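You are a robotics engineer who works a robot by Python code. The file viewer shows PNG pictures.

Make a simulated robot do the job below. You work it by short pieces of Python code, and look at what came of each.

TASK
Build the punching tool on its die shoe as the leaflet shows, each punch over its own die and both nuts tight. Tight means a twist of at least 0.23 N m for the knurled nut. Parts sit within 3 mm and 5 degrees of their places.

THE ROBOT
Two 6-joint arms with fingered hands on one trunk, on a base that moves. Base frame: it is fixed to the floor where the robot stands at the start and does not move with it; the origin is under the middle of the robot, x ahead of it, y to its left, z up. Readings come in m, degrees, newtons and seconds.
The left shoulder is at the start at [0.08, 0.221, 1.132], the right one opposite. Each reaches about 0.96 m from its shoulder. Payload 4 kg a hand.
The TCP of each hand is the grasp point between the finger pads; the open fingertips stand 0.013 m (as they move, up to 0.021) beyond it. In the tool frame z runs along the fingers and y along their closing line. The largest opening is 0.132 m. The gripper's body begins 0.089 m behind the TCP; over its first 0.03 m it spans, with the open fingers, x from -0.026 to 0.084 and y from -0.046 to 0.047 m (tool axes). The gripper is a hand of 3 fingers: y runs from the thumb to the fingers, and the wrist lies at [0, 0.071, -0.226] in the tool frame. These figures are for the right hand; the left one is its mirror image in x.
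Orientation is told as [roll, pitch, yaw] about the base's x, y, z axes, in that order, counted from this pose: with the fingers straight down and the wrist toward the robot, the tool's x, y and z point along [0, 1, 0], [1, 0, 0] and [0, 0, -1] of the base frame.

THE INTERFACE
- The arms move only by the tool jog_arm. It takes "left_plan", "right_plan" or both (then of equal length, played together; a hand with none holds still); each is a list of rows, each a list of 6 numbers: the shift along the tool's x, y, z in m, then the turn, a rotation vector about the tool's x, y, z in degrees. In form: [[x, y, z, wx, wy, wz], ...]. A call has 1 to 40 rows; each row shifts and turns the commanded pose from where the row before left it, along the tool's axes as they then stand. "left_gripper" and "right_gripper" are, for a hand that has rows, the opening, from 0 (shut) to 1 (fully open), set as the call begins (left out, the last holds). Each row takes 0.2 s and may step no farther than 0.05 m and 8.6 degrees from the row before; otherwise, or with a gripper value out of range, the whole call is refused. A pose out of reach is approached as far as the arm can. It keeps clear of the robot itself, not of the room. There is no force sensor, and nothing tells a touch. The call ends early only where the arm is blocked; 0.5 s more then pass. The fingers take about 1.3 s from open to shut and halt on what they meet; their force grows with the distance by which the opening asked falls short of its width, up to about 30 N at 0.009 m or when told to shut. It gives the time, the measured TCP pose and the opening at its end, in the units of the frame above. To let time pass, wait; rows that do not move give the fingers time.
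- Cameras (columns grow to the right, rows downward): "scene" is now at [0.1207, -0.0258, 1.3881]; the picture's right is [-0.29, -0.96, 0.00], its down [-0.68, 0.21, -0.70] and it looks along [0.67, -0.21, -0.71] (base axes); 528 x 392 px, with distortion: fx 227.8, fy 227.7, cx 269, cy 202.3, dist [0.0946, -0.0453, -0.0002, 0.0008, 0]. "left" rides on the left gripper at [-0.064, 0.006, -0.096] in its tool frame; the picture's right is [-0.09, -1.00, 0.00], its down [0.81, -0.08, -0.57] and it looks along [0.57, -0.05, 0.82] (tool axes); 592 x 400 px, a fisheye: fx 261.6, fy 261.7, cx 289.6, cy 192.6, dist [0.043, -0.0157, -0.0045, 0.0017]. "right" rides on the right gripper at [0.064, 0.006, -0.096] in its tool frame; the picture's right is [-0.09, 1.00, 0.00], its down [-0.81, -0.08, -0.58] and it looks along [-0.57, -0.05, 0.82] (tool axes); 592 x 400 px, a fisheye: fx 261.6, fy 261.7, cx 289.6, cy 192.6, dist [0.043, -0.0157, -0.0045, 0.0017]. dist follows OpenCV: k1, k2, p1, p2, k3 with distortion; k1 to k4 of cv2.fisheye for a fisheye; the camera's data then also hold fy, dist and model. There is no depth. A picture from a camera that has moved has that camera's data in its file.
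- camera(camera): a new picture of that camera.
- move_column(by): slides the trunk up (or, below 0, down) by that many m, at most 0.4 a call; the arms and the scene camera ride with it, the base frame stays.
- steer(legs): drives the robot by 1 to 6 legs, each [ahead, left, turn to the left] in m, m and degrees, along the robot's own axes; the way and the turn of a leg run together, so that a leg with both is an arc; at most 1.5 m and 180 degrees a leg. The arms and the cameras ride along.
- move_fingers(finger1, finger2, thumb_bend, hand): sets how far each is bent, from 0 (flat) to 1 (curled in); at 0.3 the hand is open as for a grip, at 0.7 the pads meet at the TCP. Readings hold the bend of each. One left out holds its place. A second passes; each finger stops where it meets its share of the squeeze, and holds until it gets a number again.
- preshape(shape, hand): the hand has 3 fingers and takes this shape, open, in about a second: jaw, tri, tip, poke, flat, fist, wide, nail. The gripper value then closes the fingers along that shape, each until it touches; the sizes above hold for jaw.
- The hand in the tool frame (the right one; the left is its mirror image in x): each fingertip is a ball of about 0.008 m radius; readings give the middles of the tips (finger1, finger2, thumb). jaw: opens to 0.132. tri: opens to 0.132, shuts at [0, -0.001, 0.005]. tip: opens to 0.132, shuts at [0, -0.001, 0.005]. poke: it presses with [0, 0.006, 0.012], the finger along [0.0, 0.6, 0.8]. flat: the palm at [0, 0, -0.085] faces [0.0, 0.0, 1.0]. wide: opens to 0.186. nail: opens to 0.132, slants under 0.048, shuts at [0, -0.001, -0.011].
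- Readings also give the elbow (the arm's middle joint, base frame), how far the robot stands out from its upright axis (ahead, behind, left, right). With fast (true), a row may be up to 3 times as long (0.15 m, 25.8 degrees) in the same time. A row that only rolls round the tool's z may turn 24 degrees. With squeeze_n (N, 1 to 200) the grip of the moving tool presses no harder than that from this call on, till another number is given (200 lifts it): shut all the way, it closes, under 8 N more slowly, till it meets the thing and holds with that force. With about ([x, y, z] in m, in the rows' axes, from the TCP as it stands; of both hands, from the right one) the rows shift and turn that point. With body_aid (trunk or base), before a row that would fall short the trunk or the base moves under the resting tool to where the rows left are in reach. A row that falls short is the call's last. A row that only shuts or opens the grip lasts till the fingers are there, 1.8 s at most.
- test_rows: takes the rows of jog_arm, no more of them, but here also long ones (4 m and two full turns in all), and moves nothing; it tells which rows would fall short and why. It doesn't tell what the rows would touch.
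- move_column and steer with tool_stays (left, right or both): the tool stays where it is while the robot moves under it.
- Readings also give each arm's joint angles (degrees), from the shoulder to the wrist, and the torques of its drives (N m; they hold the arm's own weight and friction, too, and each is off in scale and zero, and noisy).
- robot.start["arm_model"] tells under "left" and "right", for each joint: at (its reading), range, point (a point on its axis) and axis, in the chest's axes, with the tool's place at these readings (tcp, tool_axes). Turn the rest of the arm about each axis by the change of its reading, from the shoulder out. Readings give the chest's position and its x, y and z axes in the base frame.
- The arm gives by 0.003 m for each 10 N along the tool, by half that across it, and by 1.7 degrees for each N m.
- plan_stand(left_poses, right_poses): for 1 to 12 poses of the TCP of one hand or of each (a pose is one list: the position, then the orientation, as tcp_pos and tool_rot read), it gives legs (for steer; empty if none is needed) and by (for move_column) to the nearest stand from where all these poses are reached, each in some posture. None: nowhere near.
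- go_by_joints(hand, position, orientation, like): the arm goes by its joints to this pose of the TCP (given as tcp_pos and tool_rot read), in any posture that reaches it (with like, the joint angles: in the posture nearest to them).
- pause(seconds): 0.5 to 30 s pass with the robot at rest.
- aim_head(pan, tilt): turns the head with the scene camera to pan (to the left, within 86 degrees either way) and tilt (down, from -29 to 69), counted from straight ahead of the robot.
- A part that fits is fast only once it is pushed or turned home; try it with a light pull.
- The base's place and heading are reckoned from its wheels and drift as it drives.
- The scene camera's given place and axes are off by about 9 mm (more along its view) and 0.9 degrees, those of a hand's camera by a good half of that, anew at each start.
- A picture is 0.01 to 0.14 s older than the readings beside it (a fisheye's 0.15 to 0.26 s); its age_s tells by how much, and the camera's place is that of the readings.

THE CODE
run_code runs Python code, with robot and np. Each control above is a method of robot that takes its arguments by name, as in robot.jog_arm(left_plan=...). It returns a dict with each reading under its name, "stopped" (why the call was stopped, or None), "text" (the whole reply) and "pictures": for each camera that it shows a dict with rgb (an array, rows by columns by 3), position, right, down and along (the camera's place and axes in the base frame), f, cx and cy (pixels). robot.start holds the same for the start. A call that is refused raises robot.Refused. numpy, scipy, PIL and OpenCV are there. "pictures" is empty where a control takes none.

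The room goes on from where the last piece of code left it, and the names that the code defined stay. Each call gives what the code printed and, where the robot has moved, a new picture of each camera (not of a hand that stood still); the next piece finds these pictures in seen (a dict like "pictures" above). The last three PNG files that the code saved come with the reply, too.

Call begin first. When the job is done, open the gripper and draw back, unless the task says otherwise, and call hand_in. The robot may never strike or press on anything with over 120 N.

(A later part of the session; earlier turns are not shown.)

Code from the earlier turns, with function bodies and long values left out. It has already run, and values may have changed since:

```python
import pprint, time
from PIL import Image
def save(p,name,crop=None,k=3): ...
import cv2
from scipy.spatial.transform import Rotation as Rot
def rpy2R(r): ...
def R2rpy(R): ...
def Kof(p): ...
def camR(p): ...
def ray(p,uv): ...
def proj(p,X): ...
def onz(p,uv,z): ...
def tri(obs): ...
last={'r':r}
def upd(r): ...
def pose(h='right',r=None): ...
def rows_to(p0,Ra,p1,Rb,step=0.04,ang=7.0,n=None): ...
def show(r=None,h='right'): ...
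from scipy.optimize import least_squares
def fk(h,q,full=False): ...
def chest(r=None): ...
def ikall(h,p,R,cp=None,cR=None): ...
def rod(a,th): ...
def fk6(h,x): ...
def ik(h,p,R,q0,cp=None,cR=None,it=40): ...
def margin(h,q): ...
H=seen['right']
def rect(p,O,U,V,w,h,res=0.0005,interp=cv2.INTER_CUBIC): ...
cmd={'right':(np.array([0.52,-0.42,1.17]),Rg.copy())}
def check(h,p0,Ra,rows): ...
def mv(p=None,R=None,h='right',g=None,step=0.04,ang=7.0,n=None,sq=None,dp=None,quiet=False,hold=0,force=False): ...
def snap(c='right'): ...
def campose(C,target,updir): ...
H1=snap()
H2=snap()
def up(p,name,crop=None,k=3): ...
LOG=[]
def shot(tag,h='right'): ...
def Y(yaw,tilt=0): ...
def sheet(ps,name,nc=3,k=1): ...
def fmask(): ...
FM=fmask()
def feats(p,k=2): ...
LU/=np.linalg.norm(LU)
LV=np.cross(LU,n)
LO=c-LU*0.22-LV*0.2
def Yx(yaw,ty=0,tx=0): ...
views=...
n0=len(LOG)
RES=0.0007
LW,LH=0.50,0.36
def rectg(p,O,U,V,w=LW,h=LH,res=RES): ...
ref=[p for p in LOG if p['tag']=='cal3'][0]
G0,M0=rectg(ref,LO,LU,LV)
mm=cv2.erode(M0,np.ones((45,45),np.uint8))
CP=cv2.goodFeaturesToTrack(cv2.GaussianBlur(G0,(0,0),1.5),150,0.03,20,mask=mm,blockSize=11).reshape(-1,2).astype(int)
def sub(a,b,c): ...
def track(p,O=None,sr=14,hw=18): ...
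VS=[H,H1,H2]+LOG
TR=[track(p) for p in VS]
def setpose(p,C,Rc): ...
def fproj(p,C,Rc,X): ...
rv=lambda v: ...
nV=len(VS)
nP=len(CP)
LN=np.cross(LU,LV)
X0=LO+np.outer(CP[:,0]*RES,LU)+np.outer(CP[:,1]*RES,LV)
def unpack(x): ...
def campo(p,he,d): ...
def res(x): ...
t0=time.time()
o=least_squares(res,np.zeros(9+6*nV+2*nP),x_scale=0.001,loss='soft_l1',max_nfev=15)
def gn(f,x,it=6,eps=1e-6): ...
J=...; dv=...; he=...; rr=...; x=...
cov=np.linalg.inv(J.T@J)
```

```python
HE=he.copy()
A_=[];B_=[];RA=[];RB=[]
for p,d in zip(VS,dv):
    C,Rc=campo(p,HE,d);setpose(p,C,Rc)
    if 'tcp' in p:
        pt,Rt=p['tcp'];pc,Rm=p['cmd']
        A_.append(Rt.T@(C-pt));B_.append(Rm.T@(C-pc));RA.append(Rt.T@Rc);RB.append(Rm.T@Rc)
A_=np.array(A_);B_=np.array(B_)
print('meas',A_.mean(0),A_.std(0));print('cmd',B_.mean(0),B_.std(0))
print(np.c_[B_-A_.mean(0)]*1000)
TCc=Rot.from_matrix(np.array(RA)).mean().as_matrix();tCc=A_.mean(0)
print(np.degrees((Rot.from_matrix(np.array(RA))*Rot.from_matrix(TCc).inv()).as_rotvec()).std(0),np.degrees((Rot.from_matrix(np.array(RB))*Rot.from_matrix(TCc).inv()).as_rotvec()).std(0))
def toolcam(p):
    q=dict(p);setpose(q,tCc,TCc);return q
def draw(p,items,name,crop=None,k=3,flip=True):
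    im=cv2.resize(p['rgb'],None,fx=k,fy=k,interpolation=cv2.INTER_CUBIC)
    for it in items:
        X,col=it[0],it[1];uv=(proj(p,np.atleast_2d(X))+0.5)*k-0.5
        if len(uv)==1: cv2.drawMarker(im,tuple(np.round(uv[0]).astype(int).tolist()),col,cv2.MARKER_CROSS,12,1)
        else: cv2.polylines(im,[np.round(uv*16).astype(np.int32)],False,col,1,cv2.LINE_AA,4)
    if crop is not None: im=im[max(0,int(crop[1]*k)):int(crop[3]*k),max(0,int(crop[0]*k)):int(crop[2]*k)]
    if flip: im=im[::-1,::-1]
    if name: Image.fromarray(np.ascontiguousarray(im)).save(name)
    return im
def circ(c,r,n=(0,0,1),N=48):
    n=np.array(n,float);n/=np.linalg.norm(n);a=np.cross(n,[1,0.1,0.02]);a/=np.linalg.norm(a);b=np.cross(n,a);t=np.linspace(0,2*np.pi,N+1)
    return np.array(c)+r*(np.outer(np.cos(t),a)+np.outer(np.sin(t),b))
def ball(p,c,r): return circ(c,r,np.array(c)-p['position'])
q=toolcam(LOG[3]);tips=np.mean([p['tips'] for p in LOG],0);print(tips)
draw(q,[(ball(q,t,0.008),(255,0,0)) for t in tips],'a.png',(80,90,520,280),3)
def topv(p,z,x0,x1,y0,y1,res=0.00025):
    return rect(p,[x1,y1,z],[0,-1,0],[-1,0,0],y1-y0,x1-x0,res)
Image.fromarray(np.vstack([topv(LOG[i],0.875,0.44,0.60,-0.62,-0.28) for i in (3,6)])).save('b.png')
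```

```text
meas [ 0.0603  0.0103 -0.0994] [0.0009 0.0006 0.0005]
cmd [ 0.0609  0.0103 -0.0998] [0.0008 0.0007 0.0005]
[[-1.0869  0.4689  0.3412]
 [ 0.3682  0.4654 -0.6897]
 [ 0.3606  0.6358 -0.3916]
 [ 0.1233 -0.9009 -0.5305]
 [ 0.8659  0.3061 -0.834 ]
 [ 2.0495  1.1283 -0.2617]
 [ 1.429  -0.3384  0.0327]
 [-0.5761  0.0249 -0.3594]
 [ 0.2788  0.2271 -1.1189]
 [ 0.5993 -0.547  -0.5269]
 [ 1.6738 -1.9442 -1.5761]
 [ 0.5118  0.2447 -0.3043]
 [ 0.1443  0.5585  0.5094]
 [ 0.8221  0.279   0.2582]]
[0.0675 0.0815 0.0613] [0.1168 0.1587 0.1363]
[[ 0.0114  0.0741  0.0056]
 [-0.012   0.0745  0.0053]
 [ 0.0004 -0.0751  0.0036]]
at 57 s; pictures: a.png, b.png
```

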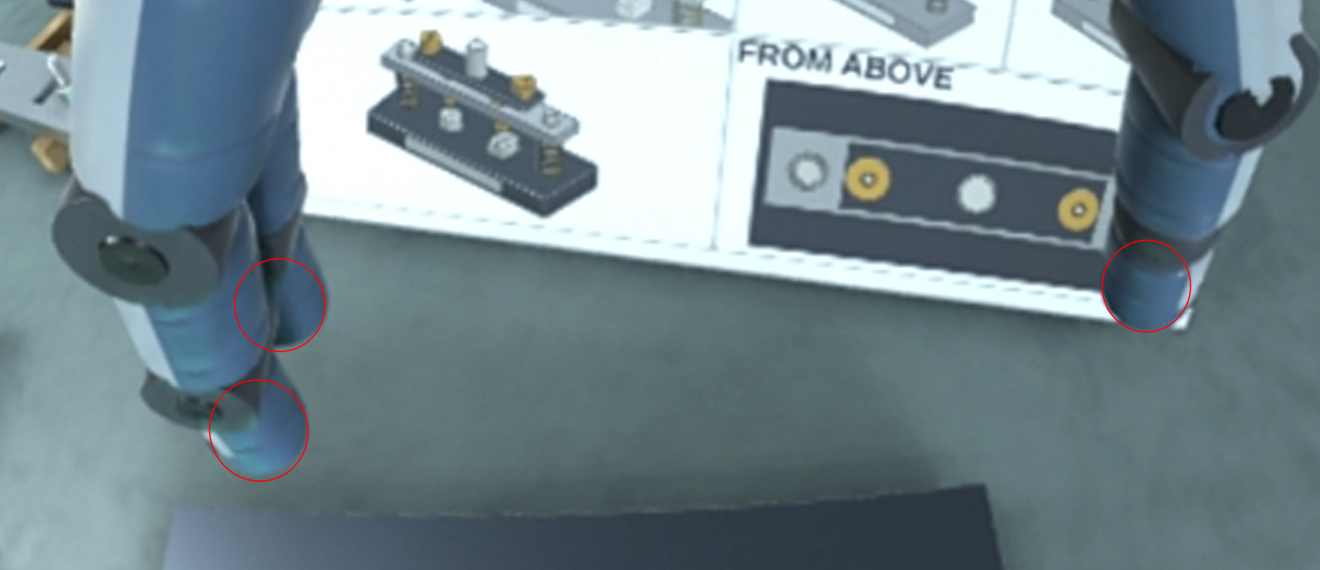

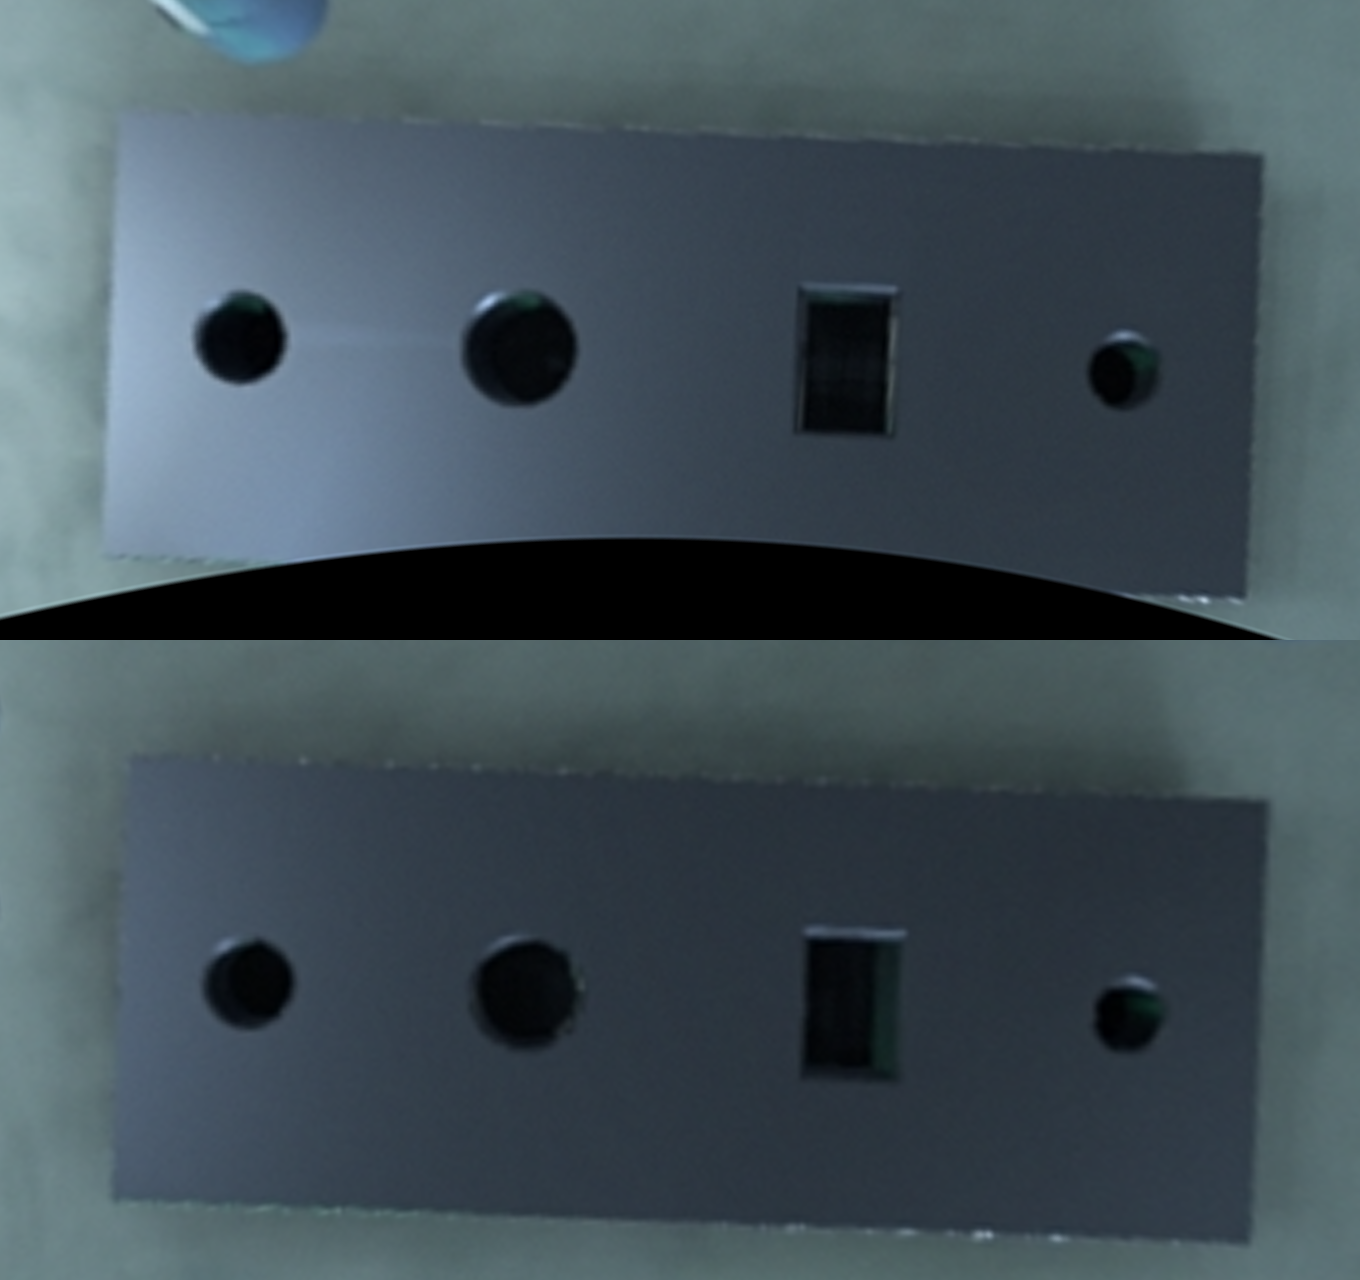

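```python
from scipy.ndimage import map_coordinates, gaussian_filter
def edgefit(views,model,x0,ws=(5,3,2,1.5),free=None,prior=None,minG=3,verbose=True,mask=True,sig=0.6,feat=None):
    # model(x,view)-> list of polylines (N x 3) or (polyline, polarity)
    x=np.array(x0,float);free=list(range(len(x))) if free is None else list(free)
    ims=[gaussian_filter((feat(v['rgb']) if feat else v['rgb']).astype(float),(sig,sig,0)) for v in views]
    def pts(x,v):
        ls=model(x,v);uv=proj(v,np.vstack(ls));o=0;M=[];T=[]
        for l in ls:
            u=uv[o:o+len(l)];o+=len(l);M.append((u[1:]+u[:-1])/2);T.append(u[1:]-u[:-1])
        return np.vstack(M),np.vstack(T)
    for w in ws:
        obs=[]
        for v,im in zip(views,ims):
            M,T=pts(x,v);N=np.c_[-T[:,1],T[:,0]];N/=np.linalg.norm(N,axis=1)[:,None]+1e-12
            ss=np.arange(-w-.5,w+.51,0.25);Q=M[:,None]+ss[None,:,None]*N[:,None]
            I=np.stack([map_coordinates(im[...,c],[Q[...,1],Q[...,0]],order=3 if False else 1,mode='nearest') for c in range(im.shape[2])],-1)
            G=np.linalg.norm(I[:,4:]-I[:,:-4],axis=2)/np.sqrt(im.shape[2]);s2=ss[2:-2];j=G.argmax(1);g=G.max(1)
            ok=(j>0)&(j<len(s2)-1)&(g>minG)&(M[:,0]>2)&(M[:,0]<589)&(M[:,1]>2)&(M[:,1]<397)
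            mk=v.get('mask',FM) if mask else None
            if mk is not None: ok&=mk[np.clip(M[:,1].astype(int),0,399),np.clip(M[:,0].astype(int),0,591)]>0
            jj=np.clip(j,1,len(s2)-2);ar=np.arange(len(j))
            off=s2[jj]+0.25*np.clip(sub(G[ar,jj-1],G[ar,jj],G[ar,jj+1]),-1,1)
            obs.append((ok,M+off[:,None]*N,N))
        def f(z):
            y=x.copy();y[free]=z
            out=[((pts(y,v)[0]-E)*N).sum(1)[ok] for v,(ok,E,N) in zip(views,obs)]
            if prior is not None: out.append(np.asarray(prior(y)))
            return np.concatenate(out)
        o=least_squares(f,x[free],loss='cauchy',f_scale=max(0.3,w/5),x_scale='jac',diff_step=None,max_nfev=30)
        x[free]=o.x
    if verbose: print('edgefit n',len(o.fun),'med|r|',round(float(np.median(np.abs(o.fun))),2))
    return x
def seg(a,b,n=12,m=0.06):
    t=np.linspace(m,1-m,n+1)[:,None];return np.array(a)*(1-t)+np.array(b)*t
def Rz(a): return rod(np.array([0,0,1.]),np.radians(a))
def rectl(cx,cy,z,a,b,n=10,m=0.08):
    c=[np.array([cx+i*a/2,cy+j*b/2,z]) for i,j in ((1,1),(1,-1),(-1,-1),(-1,1))]
    return [seg(c[i],c[(i+1)%4],n,m) for i in range(4)]
def shoem(x,v=None):
    c=x[:3];R=Rz(x[3])
    ls=rectl(0,0,0,x[4],x[5],20)+[circ([0,x[6],0],x[7],N=24),circ([0,x[8],0],x[9],N=24),circ([0,x[13],0],x[14],N=24)]+rectl(0,x[10],0,x[11],x[12],6,0.15)
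    return [l@R.T+c for l in ls]
x0=[0.5105,-0.452,0.875,-2,0.11,0.285,0.11,0.0115,0.04,0.0145,-0.04,0.037,0.025,-0.11,0.009]
sv=[p for p in LOG if p['tag'] in('shoe1','shoe2','shoe3','shoe4','shoe5','shoe6','cal5')]
SH=edgefit(sv,shoem,x0);print(SH)
ims=[draw(p,[(l,(255,0,0)) for l in shoem(SH)],None,(0,0,592,200),2.5) for p in (sv[1],sv[2],sv[4])]
Image.fromarray(np.vstack(ims)).save('a.png')
```

```text
edgefit n 934 med|r| 0.27
[ 0.5104 -0.4514  0.8807 -2.2529  0.1088  0.2796  0.108   0.0109  0.0399  0.0136 -0.0394  0.0345  0.0227 -0.1075  0.0083]
at 57 s; pictures: a.png
```

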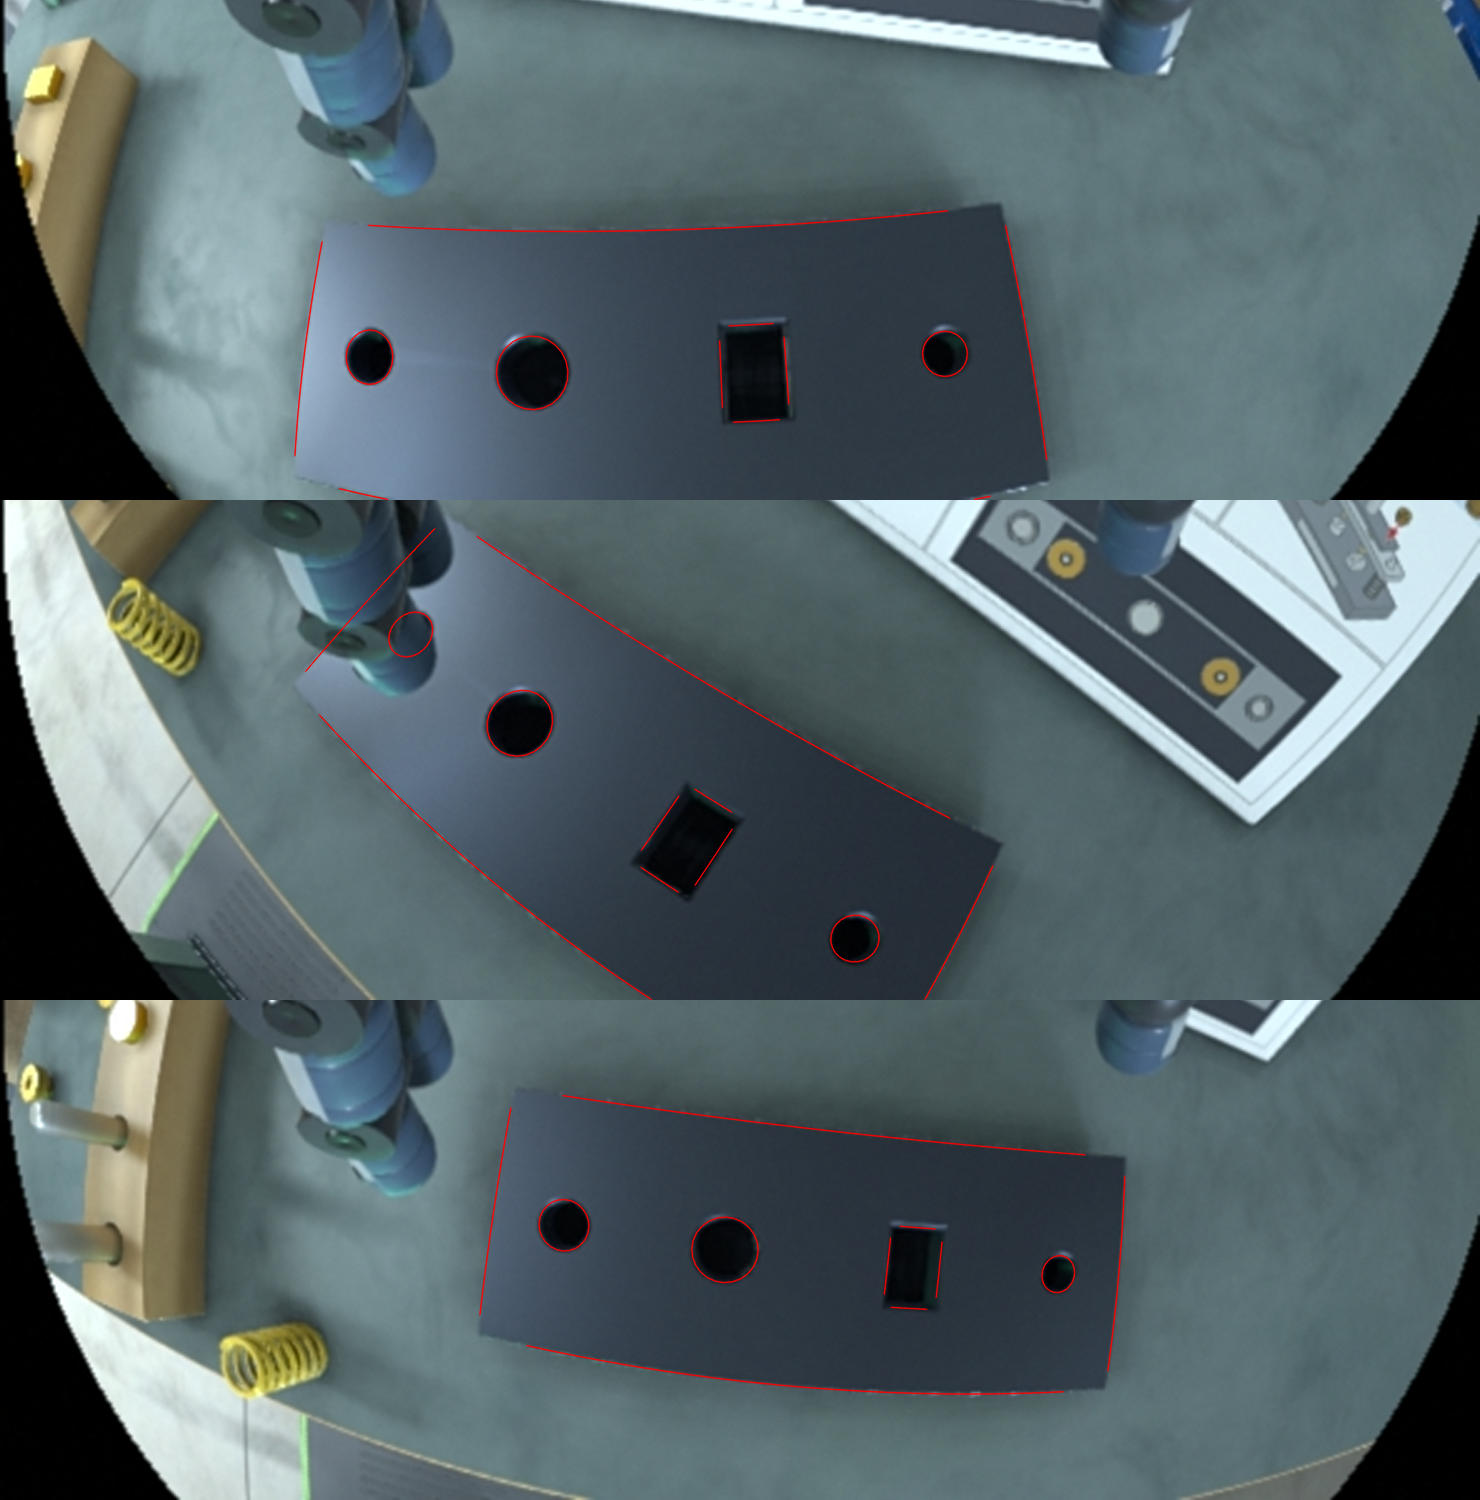

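```python
CAL={'right':dict(he=HE,t=tCc,R=TCc)}
def shot(tag,h='right'):
    r=upd(robot.pause(seconds=0.5))
    p=robot.camera(camera=h)['pictures'][h]
    p['tcp']=pose(h,r);p['cmd']=(cmd[h][0].copy(),cmd[h][1].copy());p['tag']=tag;p['h']=h;p['tips']=np.array(r[h+'_fingertips']);p['q']=r[h+'_joint angles'];p['w']=r[h+'_grip_width']
    p['raw']=(np.array(p['position']),camR(p));p['base']=r['robot x, y, heading'];p['tq']=np.array(r[h+'_joint torques'])
    if h in CAL:
        c=CAL[h];C,Rc=campo(p,c['he'],np.zeros(6));pt,Rt=p['tcp']
        Rc=Rot.from_matrix(np.array([Rc,Rt@c['R']])).mean().as_matrix();C=(C+pt+Rt@c['t'])/2
        setpose(p,C,Rc)
    LOG.append(p);return p
def tcp_of(p):
    c=CAL[p['h']];R=camR(p)@c['R'].T;return p['position']-R@c['t'],R
def get(tag): return [p for p in LOG if p['tag']==tag][-1]
mv([0.58,-0.3,1.08],Y(110))
views=[([0.50,-0.16,1.04],Y(118)),([0.52,-0.04,1.05],Y(125)),([0.60,0.04,1.04],Y(130)),([0.68,-0.03,1.02],Y(115)),([0.76,-0.10,1.03],Y(105,-10)),([0.80,-0.20,1.03],Y(90,-20))]
n0=len(LOG)
for i,(p,R) in enumerate(views):
    try:
        mv(p,R);a=shot('sv%d'%i)
    except Exception as e: print(i,e)
sheet(LOG[n0:],'a.png')
```

```text
at [ 0.5795 -0.3004  1.081 ] [  0.2   0.  109.5] err mm [-0.5 -0.4  1. ] deg [-0.1  0.2 -0.5] w 0.1321 q [2.0, 20.0, 102.0, -38.0, -102.0, -126.0] cz 1.4999
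at [ 0.5002 -0.1587  1.0399] [  0.2   0.2 117.7] err mm [ 0.2  1.3 -0.1] deg [-0.3  0.1 -0.3] w 0.1321 q [-18.0, 7.0, 112.0, -41.0, -106.0, -116.0] cz 1.4999
at [ 0.5207 -0.0385  1.0513] [  0.    0.  124.8] err mm [0.7 1.5 1.3] deg [ 0.   0.  -0.2] w 0.1321 q [-31.0, 16.0, 101.0, -43.0, -108.0, -111.0] cz 1.5022
at [0.6015 0.0392 1.0411] [  0.2   0.  129.8] err mm [ 1.5 -0.8  1.1] deg [-0.1  0.2 -0.2] w 0.1321 q [-34.0, 32.0, 76.0, -40.0, -99.0, -106.0] cz 1.5022
at [ 0.6825 -0.0325  1.0197] [  0.2   0.3 114.9] err mm [ 2.5 -2.5 -0.3] deg [-0.4  0.1 -0.1] w 0.1321 q [-24.0, 42.0, 55.0, -40.0, -94.0, -95.0] cz 1.5021
at [ 0.7613 -0.1009  1.0289] [ -9.8  -0.1 105.1] err mm [ 1.3 -0.9 -1.1] deg [0.  0.2 0.1] w 0.1321 q [-16.0, 48.0, 45.0, -40.0, -85.0, -85.0] cz 1.5021
at [ 0.8002 -0.2003  1.0291] [-19.7   0.2  89.8] err mm [ 0.2 -0.3 -0.9] deg [-0.2  0.3 -0.2] w 0.1321 q [-8.0, 48.0, 43.0, -43.0, -81.0, -71.0] cz 1.5021
at 71 s; pictures: scene, right, a.png
```

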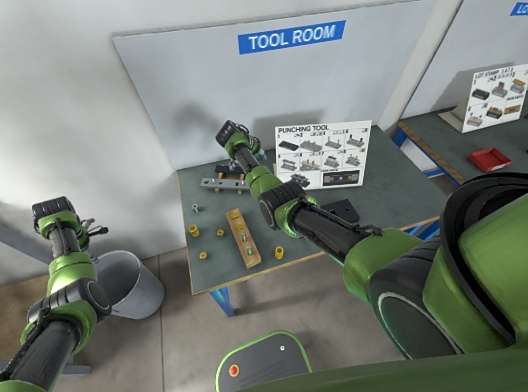

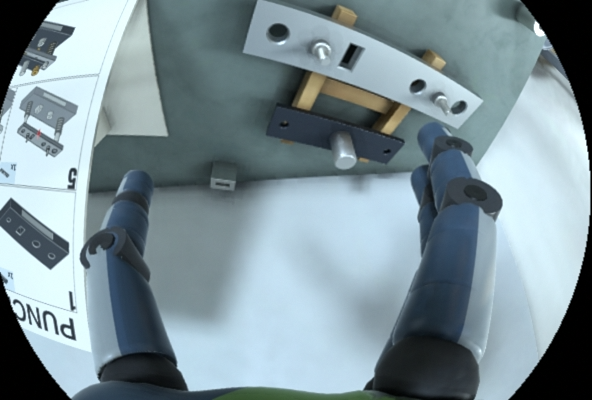

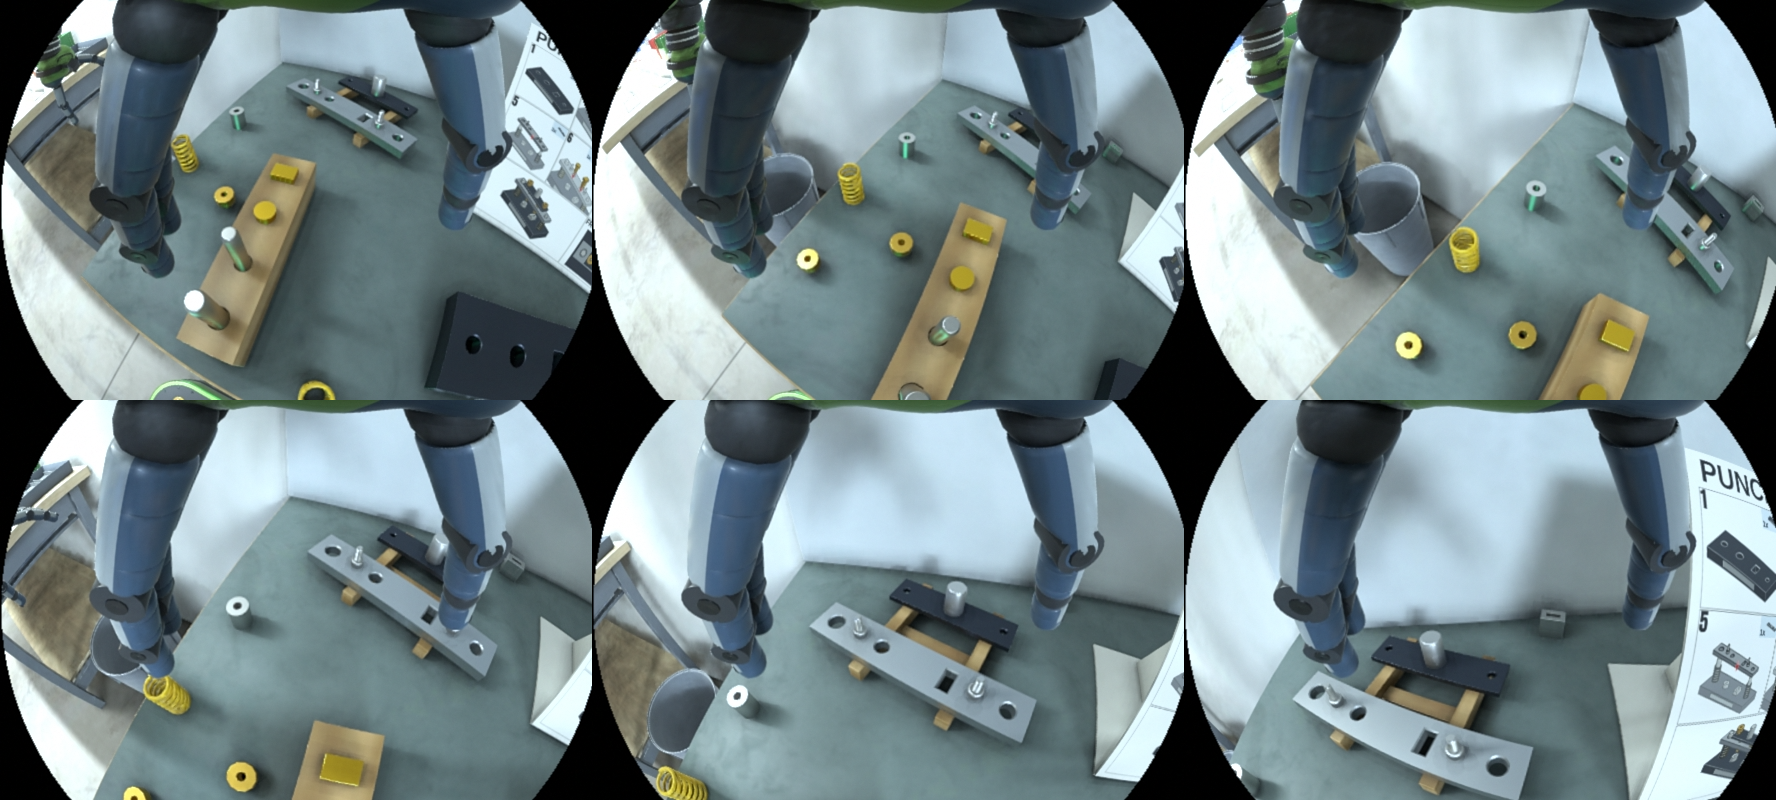

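```python
def sh(n0,x,y,nc=3):
    i=(y//400)*nc+x//592;return LOG[n0+int(i)],(591-x%592,399-y%400)
PT={'rdie':[(237,111),(907,138),(1536,188),(237,606),(738,696)],
'qdie':[(1113,146),(1754,201),(515,560),(1553,614)],
'springB':[(182,140),(850,170),(1464,237),(157,686)],
'nutA':[(224,194),(901,242),(1522,334),(241,776)],
'nutB':[(807,259),(1408,345)],
'qpunch':[(284,170),(978,230),(1618,334),(342,769)],
'rpunch':[(265,210),(962,277)],
'thin':[(229,233),(951,324)],
'thick':[(194,299),(912,396)],
'hL':[(333,551),(836,622),(1616,160)],'hR':[(477,648),(1008,710),(1497,766)],
'hround':[(375,577),(881,646),(1357,713)],
'shank':[(956,587),(1431,636),(381,79)],
'tL':[(906,591),(1388,650)],'tR':[(1003,631),(1492,674)],
'wallc':[(290,496),(806,561),(1573,103)]}
POS={}
for k,v in PT.items():
    X,e=tri([sh(n0,*a) for a in v]);POS[k]=X;print(k,X,e)
up(get('sv5'),'a.png',(80,170,480,400),4);up(get('sv0'),'b.png',(140,90,440,400),4)
```

```text
rdie [0.7584 0.0759 0.8828] [0.7, 0.6, 0.6, 0.4, 0.7]
qdie [ 1.0055 -0.3065  0.8737] [1.5, 1.2, 1.9, 2.1]
springB [0.6408 0.099  0.9046] [1.3, 0.1, 2.4, 2.4]
nutA [0.5985 0.0003 0.8685] [0.6, 0.4, 0.7, 0.2]
nutB [0.5218 0.0882 0.8658] [0.1, 0.1]
qpunch [ 0.6337 -0.0764  0.9089] [1.1, 1.4, 0.9, 0.6]
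rpunch [ 0.5735 -0.0811  0.909 ] [0.4, 0.4]
thin [ 0.5133 -0.0852  0.9597] [0.2, 0.3]
thick [ 0.4548 -0.0849  0.953 ] [0.3, 0.3]
hL [ 0.8789 -0.0017  0.8849] [0.6, 0.3, 0.3]
hR [ 0.7903 -0.1988  0.8874] [0.2, 0.5, 0.8]
hround [ 0.8517 -0.0635  0.8852] [0.4, 0.6, 1.0]
shank [ 0.9397 -0.1423  0.9062] [0.4, 1.3, 0.9]
tL [ 0.9549 -0.0768  0.8763] [1.0, 1.1]
tR [ 0.9017 -0.2069  0.8756] [0.3, 0.3]
wallc [1.0507 0.1267 0.8467] [0.4, 0.2, 0.2]
at 71 s; pictures: a.png, b.png
```

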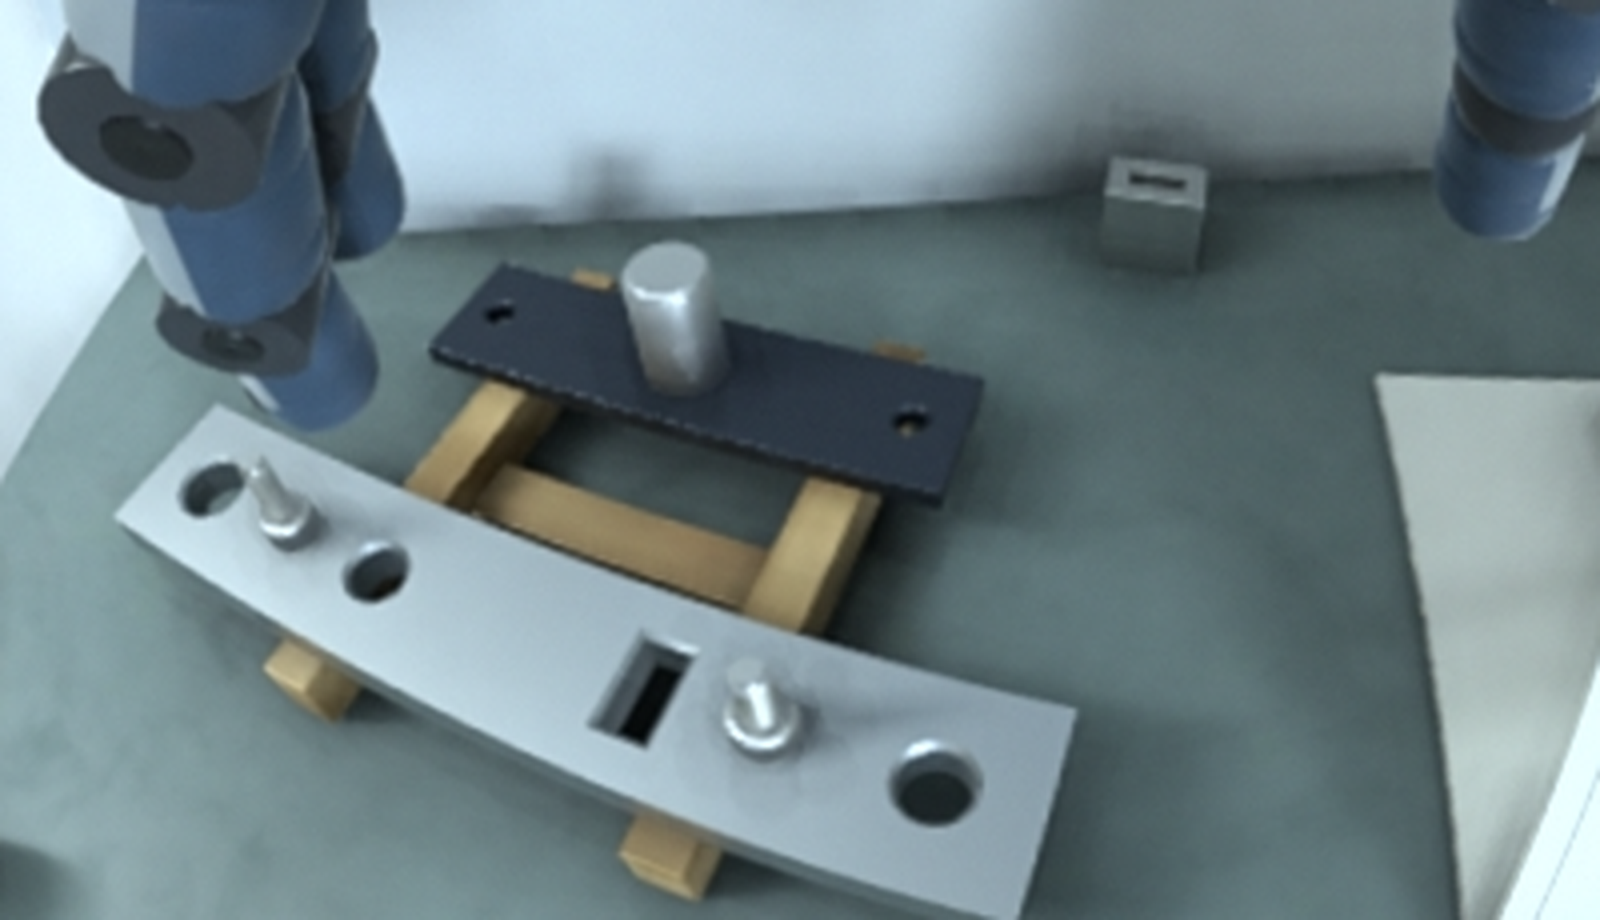

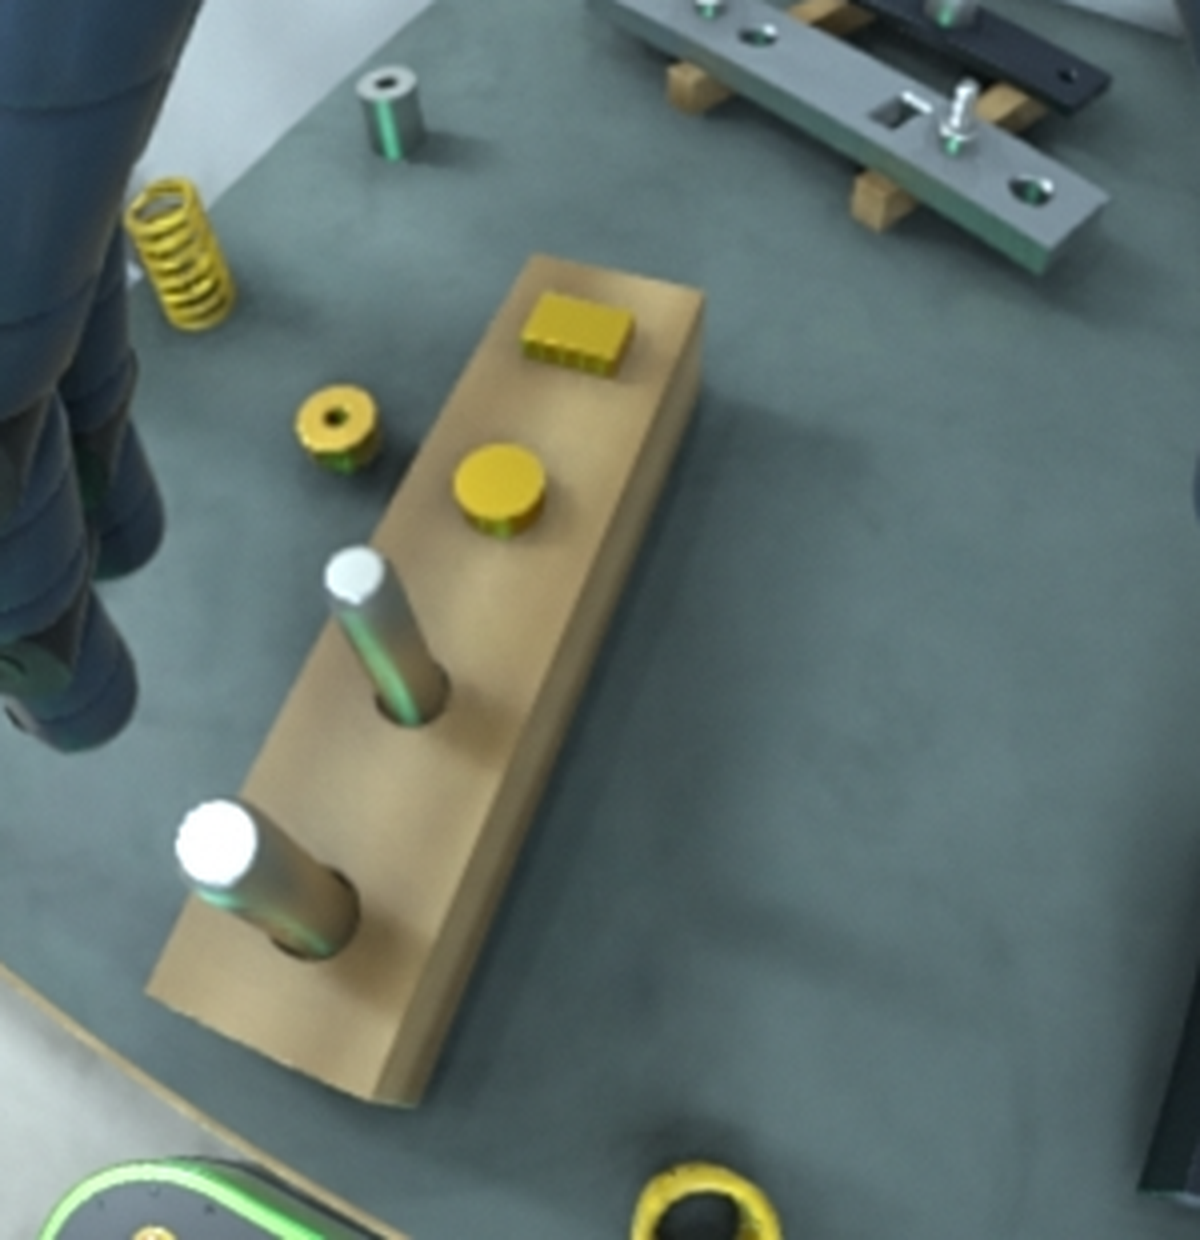

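```python
mv([0.6,-0.2,1.08],Y(110))
n0=len(LOG)
def grip(g,h='right',sq=None,n=1):
    kw={h+'_plan':[[0.]*6]*n,h+'_gripper':float(g)}
    if sq is not None: kw['squeeze_n']=sq
    r=upd(robot.jog_arm(**kw));return r
for shp in ('jaw','tri','tip','nail'):
    r=upd(robot.preshape(shape=shp,hand='right'))
    for g in (0.35,0.18,0.0):
        r=grip(g);a=shot(shp+str(g));print(shp,g,a['w'],last['r']['right_bend'],a['tips'].round(4).tolist())
r=upd(robot.preshape(shape='jaw',hand='right'))
ims=[np.ascontiguousarray(p['rgb'][::-1,::-1][0:330,120:480]) for p in LOG[n0:]]
Image.fromarray(np.vstack([np.hstack(ims[i::3]) for i in range(3)])).save('a.png')
```

```text
at [ 0.6013 -0.2008  1.0802] [ -0.   -0.1 109.7] err mm [ 1.3 -0.8  0.2] deg [ 0.1  0.  -0.3] w 0.1321 q [-10.0, 23.0, 96.0, -41.0, -106.0, -116.0] cz 1.5018
jaw 0.35 0.0454 [0.56, 0.56, 0.56] [[0.0121, 0.0306, 0.0053], [-0.0124, 0.0312, 0.0042], [0.0007, -0.0325, 0.0038]]
jaw 0.18 0.0236 [0.63, 0.63, 0.63] [[0.0126, 0.0185, 0.0047], [-0.0116, 0.0198, 0.0047], [0.0006, -0.021, 0.004]]
jaw 0.0 0.0 [0.74, 0.74, 0.75] [[0.0116, -0.0002, 0.0018], [-0.0128, 0.0001, 0.0021], [0.0001, 0.0011, 0.0002]]
tri 0.35 0.0471 [0.56, 0.56, 0.56] [[0.0117, 0.0308, 0.0047], [-0.0127, 0.0306, 0.0046], [0.0003, -0.0326, 0.0037]]
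tri 0.18 0.0243 [0.63, 0.63, 0.63] [[0.0123, 0.0185, 0.0051], [-0.0116, 0.0187, 0.0055], [0.0002, -0.0207, 0.0043]]
tri 0.0 0.0002 [0.73, 0.73, 0.74] [[0.0123, -0.0001, 0.0036], [-0.0117, 0.0001, 0.0029], [-0.0002, 0.0021, 0.0002]]
tip 0.35 0.0455 [0.56, 0.56, 0.56] [[0.0121, 0.0315, 0.0054], [-0.012, 0.031, 0.0045], [0.0001, -0.0319, 0.0035]]
tip 0.18 0.0237 [0.63, 0.63, 0.63] [[0.0117, 0.0208, 0.0051], [-0.0124, 0.0196, 0.0047], [-0.0002, -0.0208, 0.0037]]
tip 0.0 0.0 [0.73, 0.74, 0.73] [[0.0122, 0.0022, 0.0028], [-0.0122, 0.0006, 0.0029], [-0.0003, 0.0017, 0.0004]]
nail 0.35 0.0454 [0.59, 0.6, 0.48] [[0.0121, 0.0307, -0.0107], [-0.0122, 0.0306, -0.0111], [-0.0003, -0.0321, -0.011]]
nail 0.18 0.0237 [0.68, 0.68, 0.48] [[0.0121, 0.0201, -0.011], [-0.0122, 0.0195, -0.0098], [0.0003, -0.021, -0.0111]]
nail 0.0 0.0 [0.77, 0.77, 0.63] [[0.0125, 0.0028, -0.011], [-0.0118, 0.0017, -0.0108], [0.0002, -0.0025, -0.0135]]
at 105 s; pictures: scene, right, a.png
```

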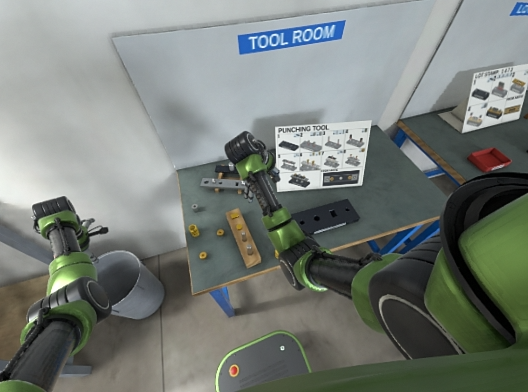

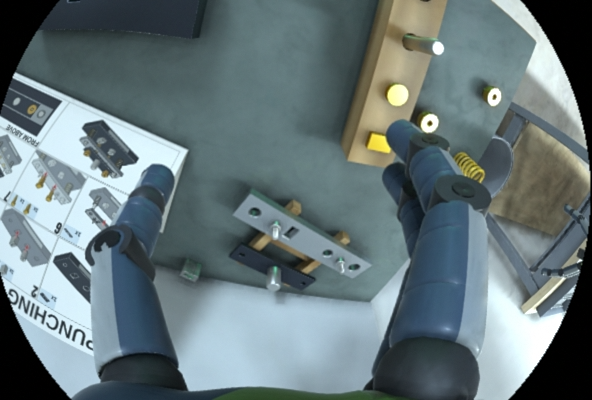

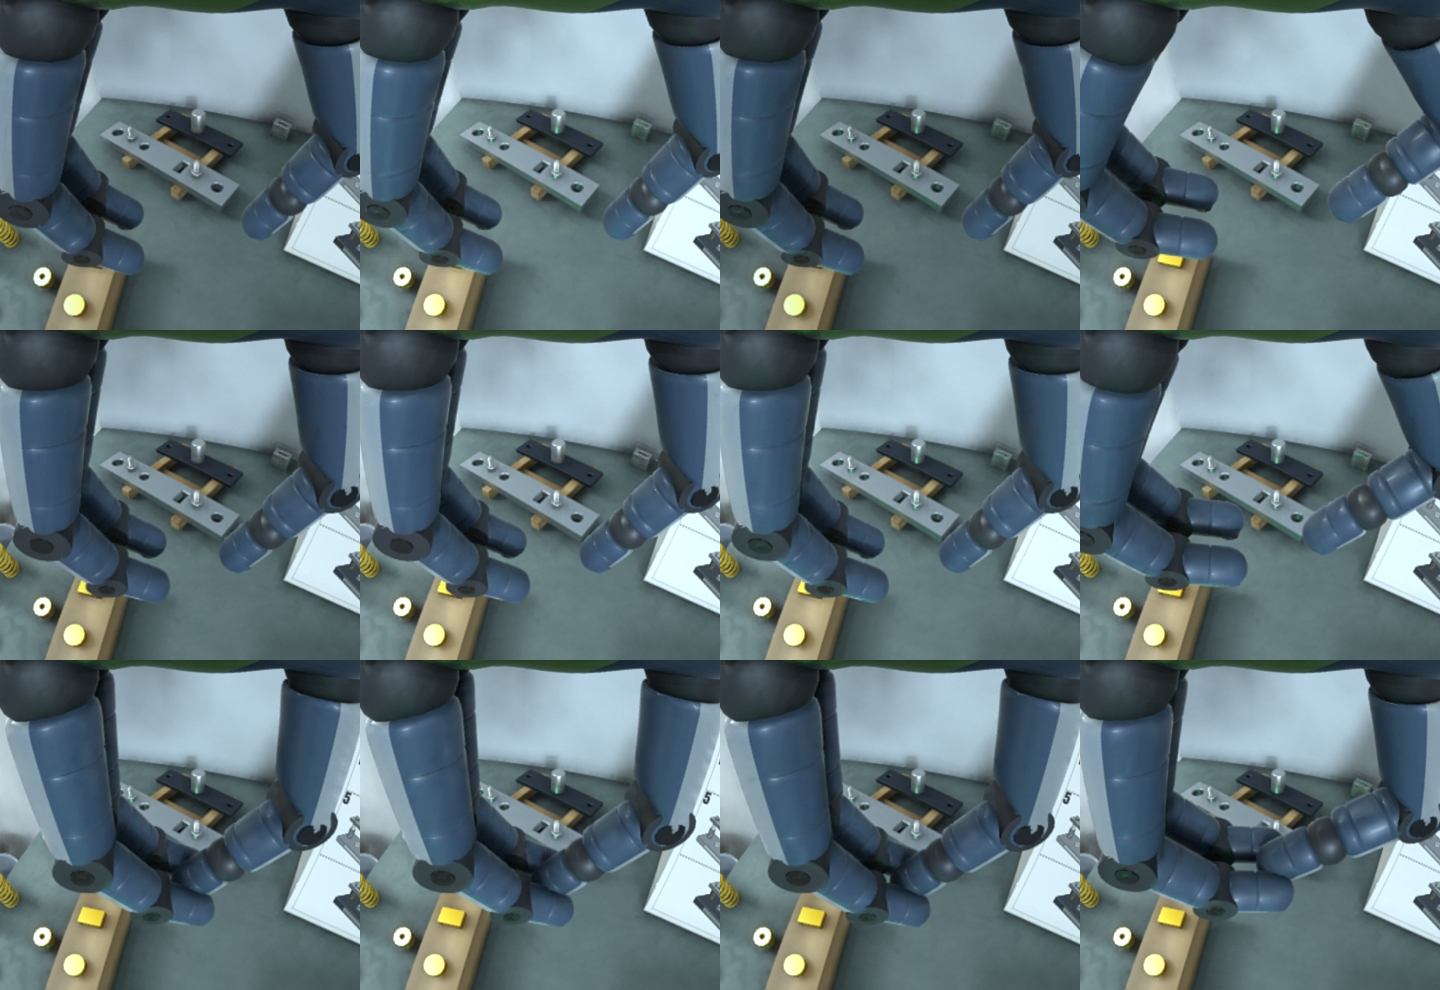

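```python
cmd['left']=pose('left')
rl=robot.camera(camera='left')['pictures']['left'];pl,Rl=pose('left')
TCL=Rl.T@camR(rl);tCL=Rl.T@(rl['position']-pl);print(tCL,TCL)
def camposeL(C,target,updir):
    z=np.array(target,float)-C;z/=np.linalg.norm(z);y=np.array(updir,float)-z*(z@updir);y/=np.linalg.norm(y);x=np.cross(y,z)
    R=np.c_[x,y,z]@TCL.T;return np.array(C)-R@tCL,R
show(h='left')
for C,T in [([0.36,0.42,0.98],[0.28,-0.1,0.55])]:
  for upd_ in ([0,0,1.],[0,0,-1.],[1,0,0.],[-1,0,0.]):
    p,R=camposeL(np.array(C),T,np.array(upd_))
    print(upd_,p,R2rpy(R),check('left',*cmd['left'],rows_to(*cmd['left'],p,R)),[q.round(0) for q in ikall('left',p,R)])
```

```text
[-0.0657  0.0071 -0.0971] [[-0.0915  0.8159  0.5709]
 [-0.9958 -0.0748 -0.0527]
 [-0.0002 -0.5734  0.8193]]
t 104.9 left [0.6888, 0.4429, 0.9406] [10.6, -26.6, -2.5] w 0.132 q [17.8, 36.9, 0.0, 51.1, -12.4, -97.8, -15.1] stop None chest z 1.5006
[0, 0, 1.0] [0.3474 0.3309 0.9045] [ 15.6942   1.4103 166.1968] (array([ 42.11  , -15.8345,   0.    , 110.5598,  42.0413, -82.0268, 128.4054]), 1.363335174153832, np.float64(1.124189129211881)) [array([  42.,  -16.,    0.,  111., -138.,   82.,  -52.]), array([ 42., -16.,   0., 111.,  42., -82., 128.])]
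[0, 0, -1.0] [0.345  0.3294 0.9069] [-85.7074  -5.2359  -9.1247] (None, -1, 0) []
[1, 0, 0.0] [0.3447 0.331  0.905 ] [-36.5254 -53.7408 -96.612 ] (array([  25.7984,   12.3485,    0.    ,   71.6869,   -9.0052, -110.6766, -150.8656]), 4.323438805637309, np.float64(1.143180977477379)) [array([  26.,   12.,    0.,   72.,   -9., -111., -151.])]
[-1, 0, 0.0] [0.3477 0.3293 0.9064] [-33.4167  47.7062  83.1294] (None, -1, 0) []
at 105 s; pictures: none, as the robot has not moved
```

```python
def gbj(h,p,R,like=None):
    kw=dict(hand=h,position=[float(v) for v in p],orientation=[float(v) for v in R2rpy(R)])
    if like is not None: kw['like']=[float(v) for v in like]
    r=upd(robot.go_by_joints(**kw));cmd[h]=(np.array(p,float),R.copy());show(r,h);return r
p,R=camposeL(np.array([0.36,0.47,1.0]),[0.28,-0.1,0.65],np.array([0,0,1.]))
q,e=ik('left',p,R,[42,-15,0,110,42,-82,128]);print(p,q,e)
gbj('left',p,R,q);a=shot('under','left')
up(a,'a.png',None,2.5)
```

```text
[0.3472 0.3713 0.9377] [ 50.6267  -7.8828   0.     107.1581  47.5071 -94.8879 131.1111] 2.6573766696703083e-07
t 108.9 left [0.349, 0.3712, 0.9371] [23.5, 2.0, 167.4] w 0.132 q [50.6, -7.8, 0.0, 107.1, 47.4, -94.7, 131.0] stop None chest z 1.5008
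at 109 s; pictures: scene, left, a.png
```

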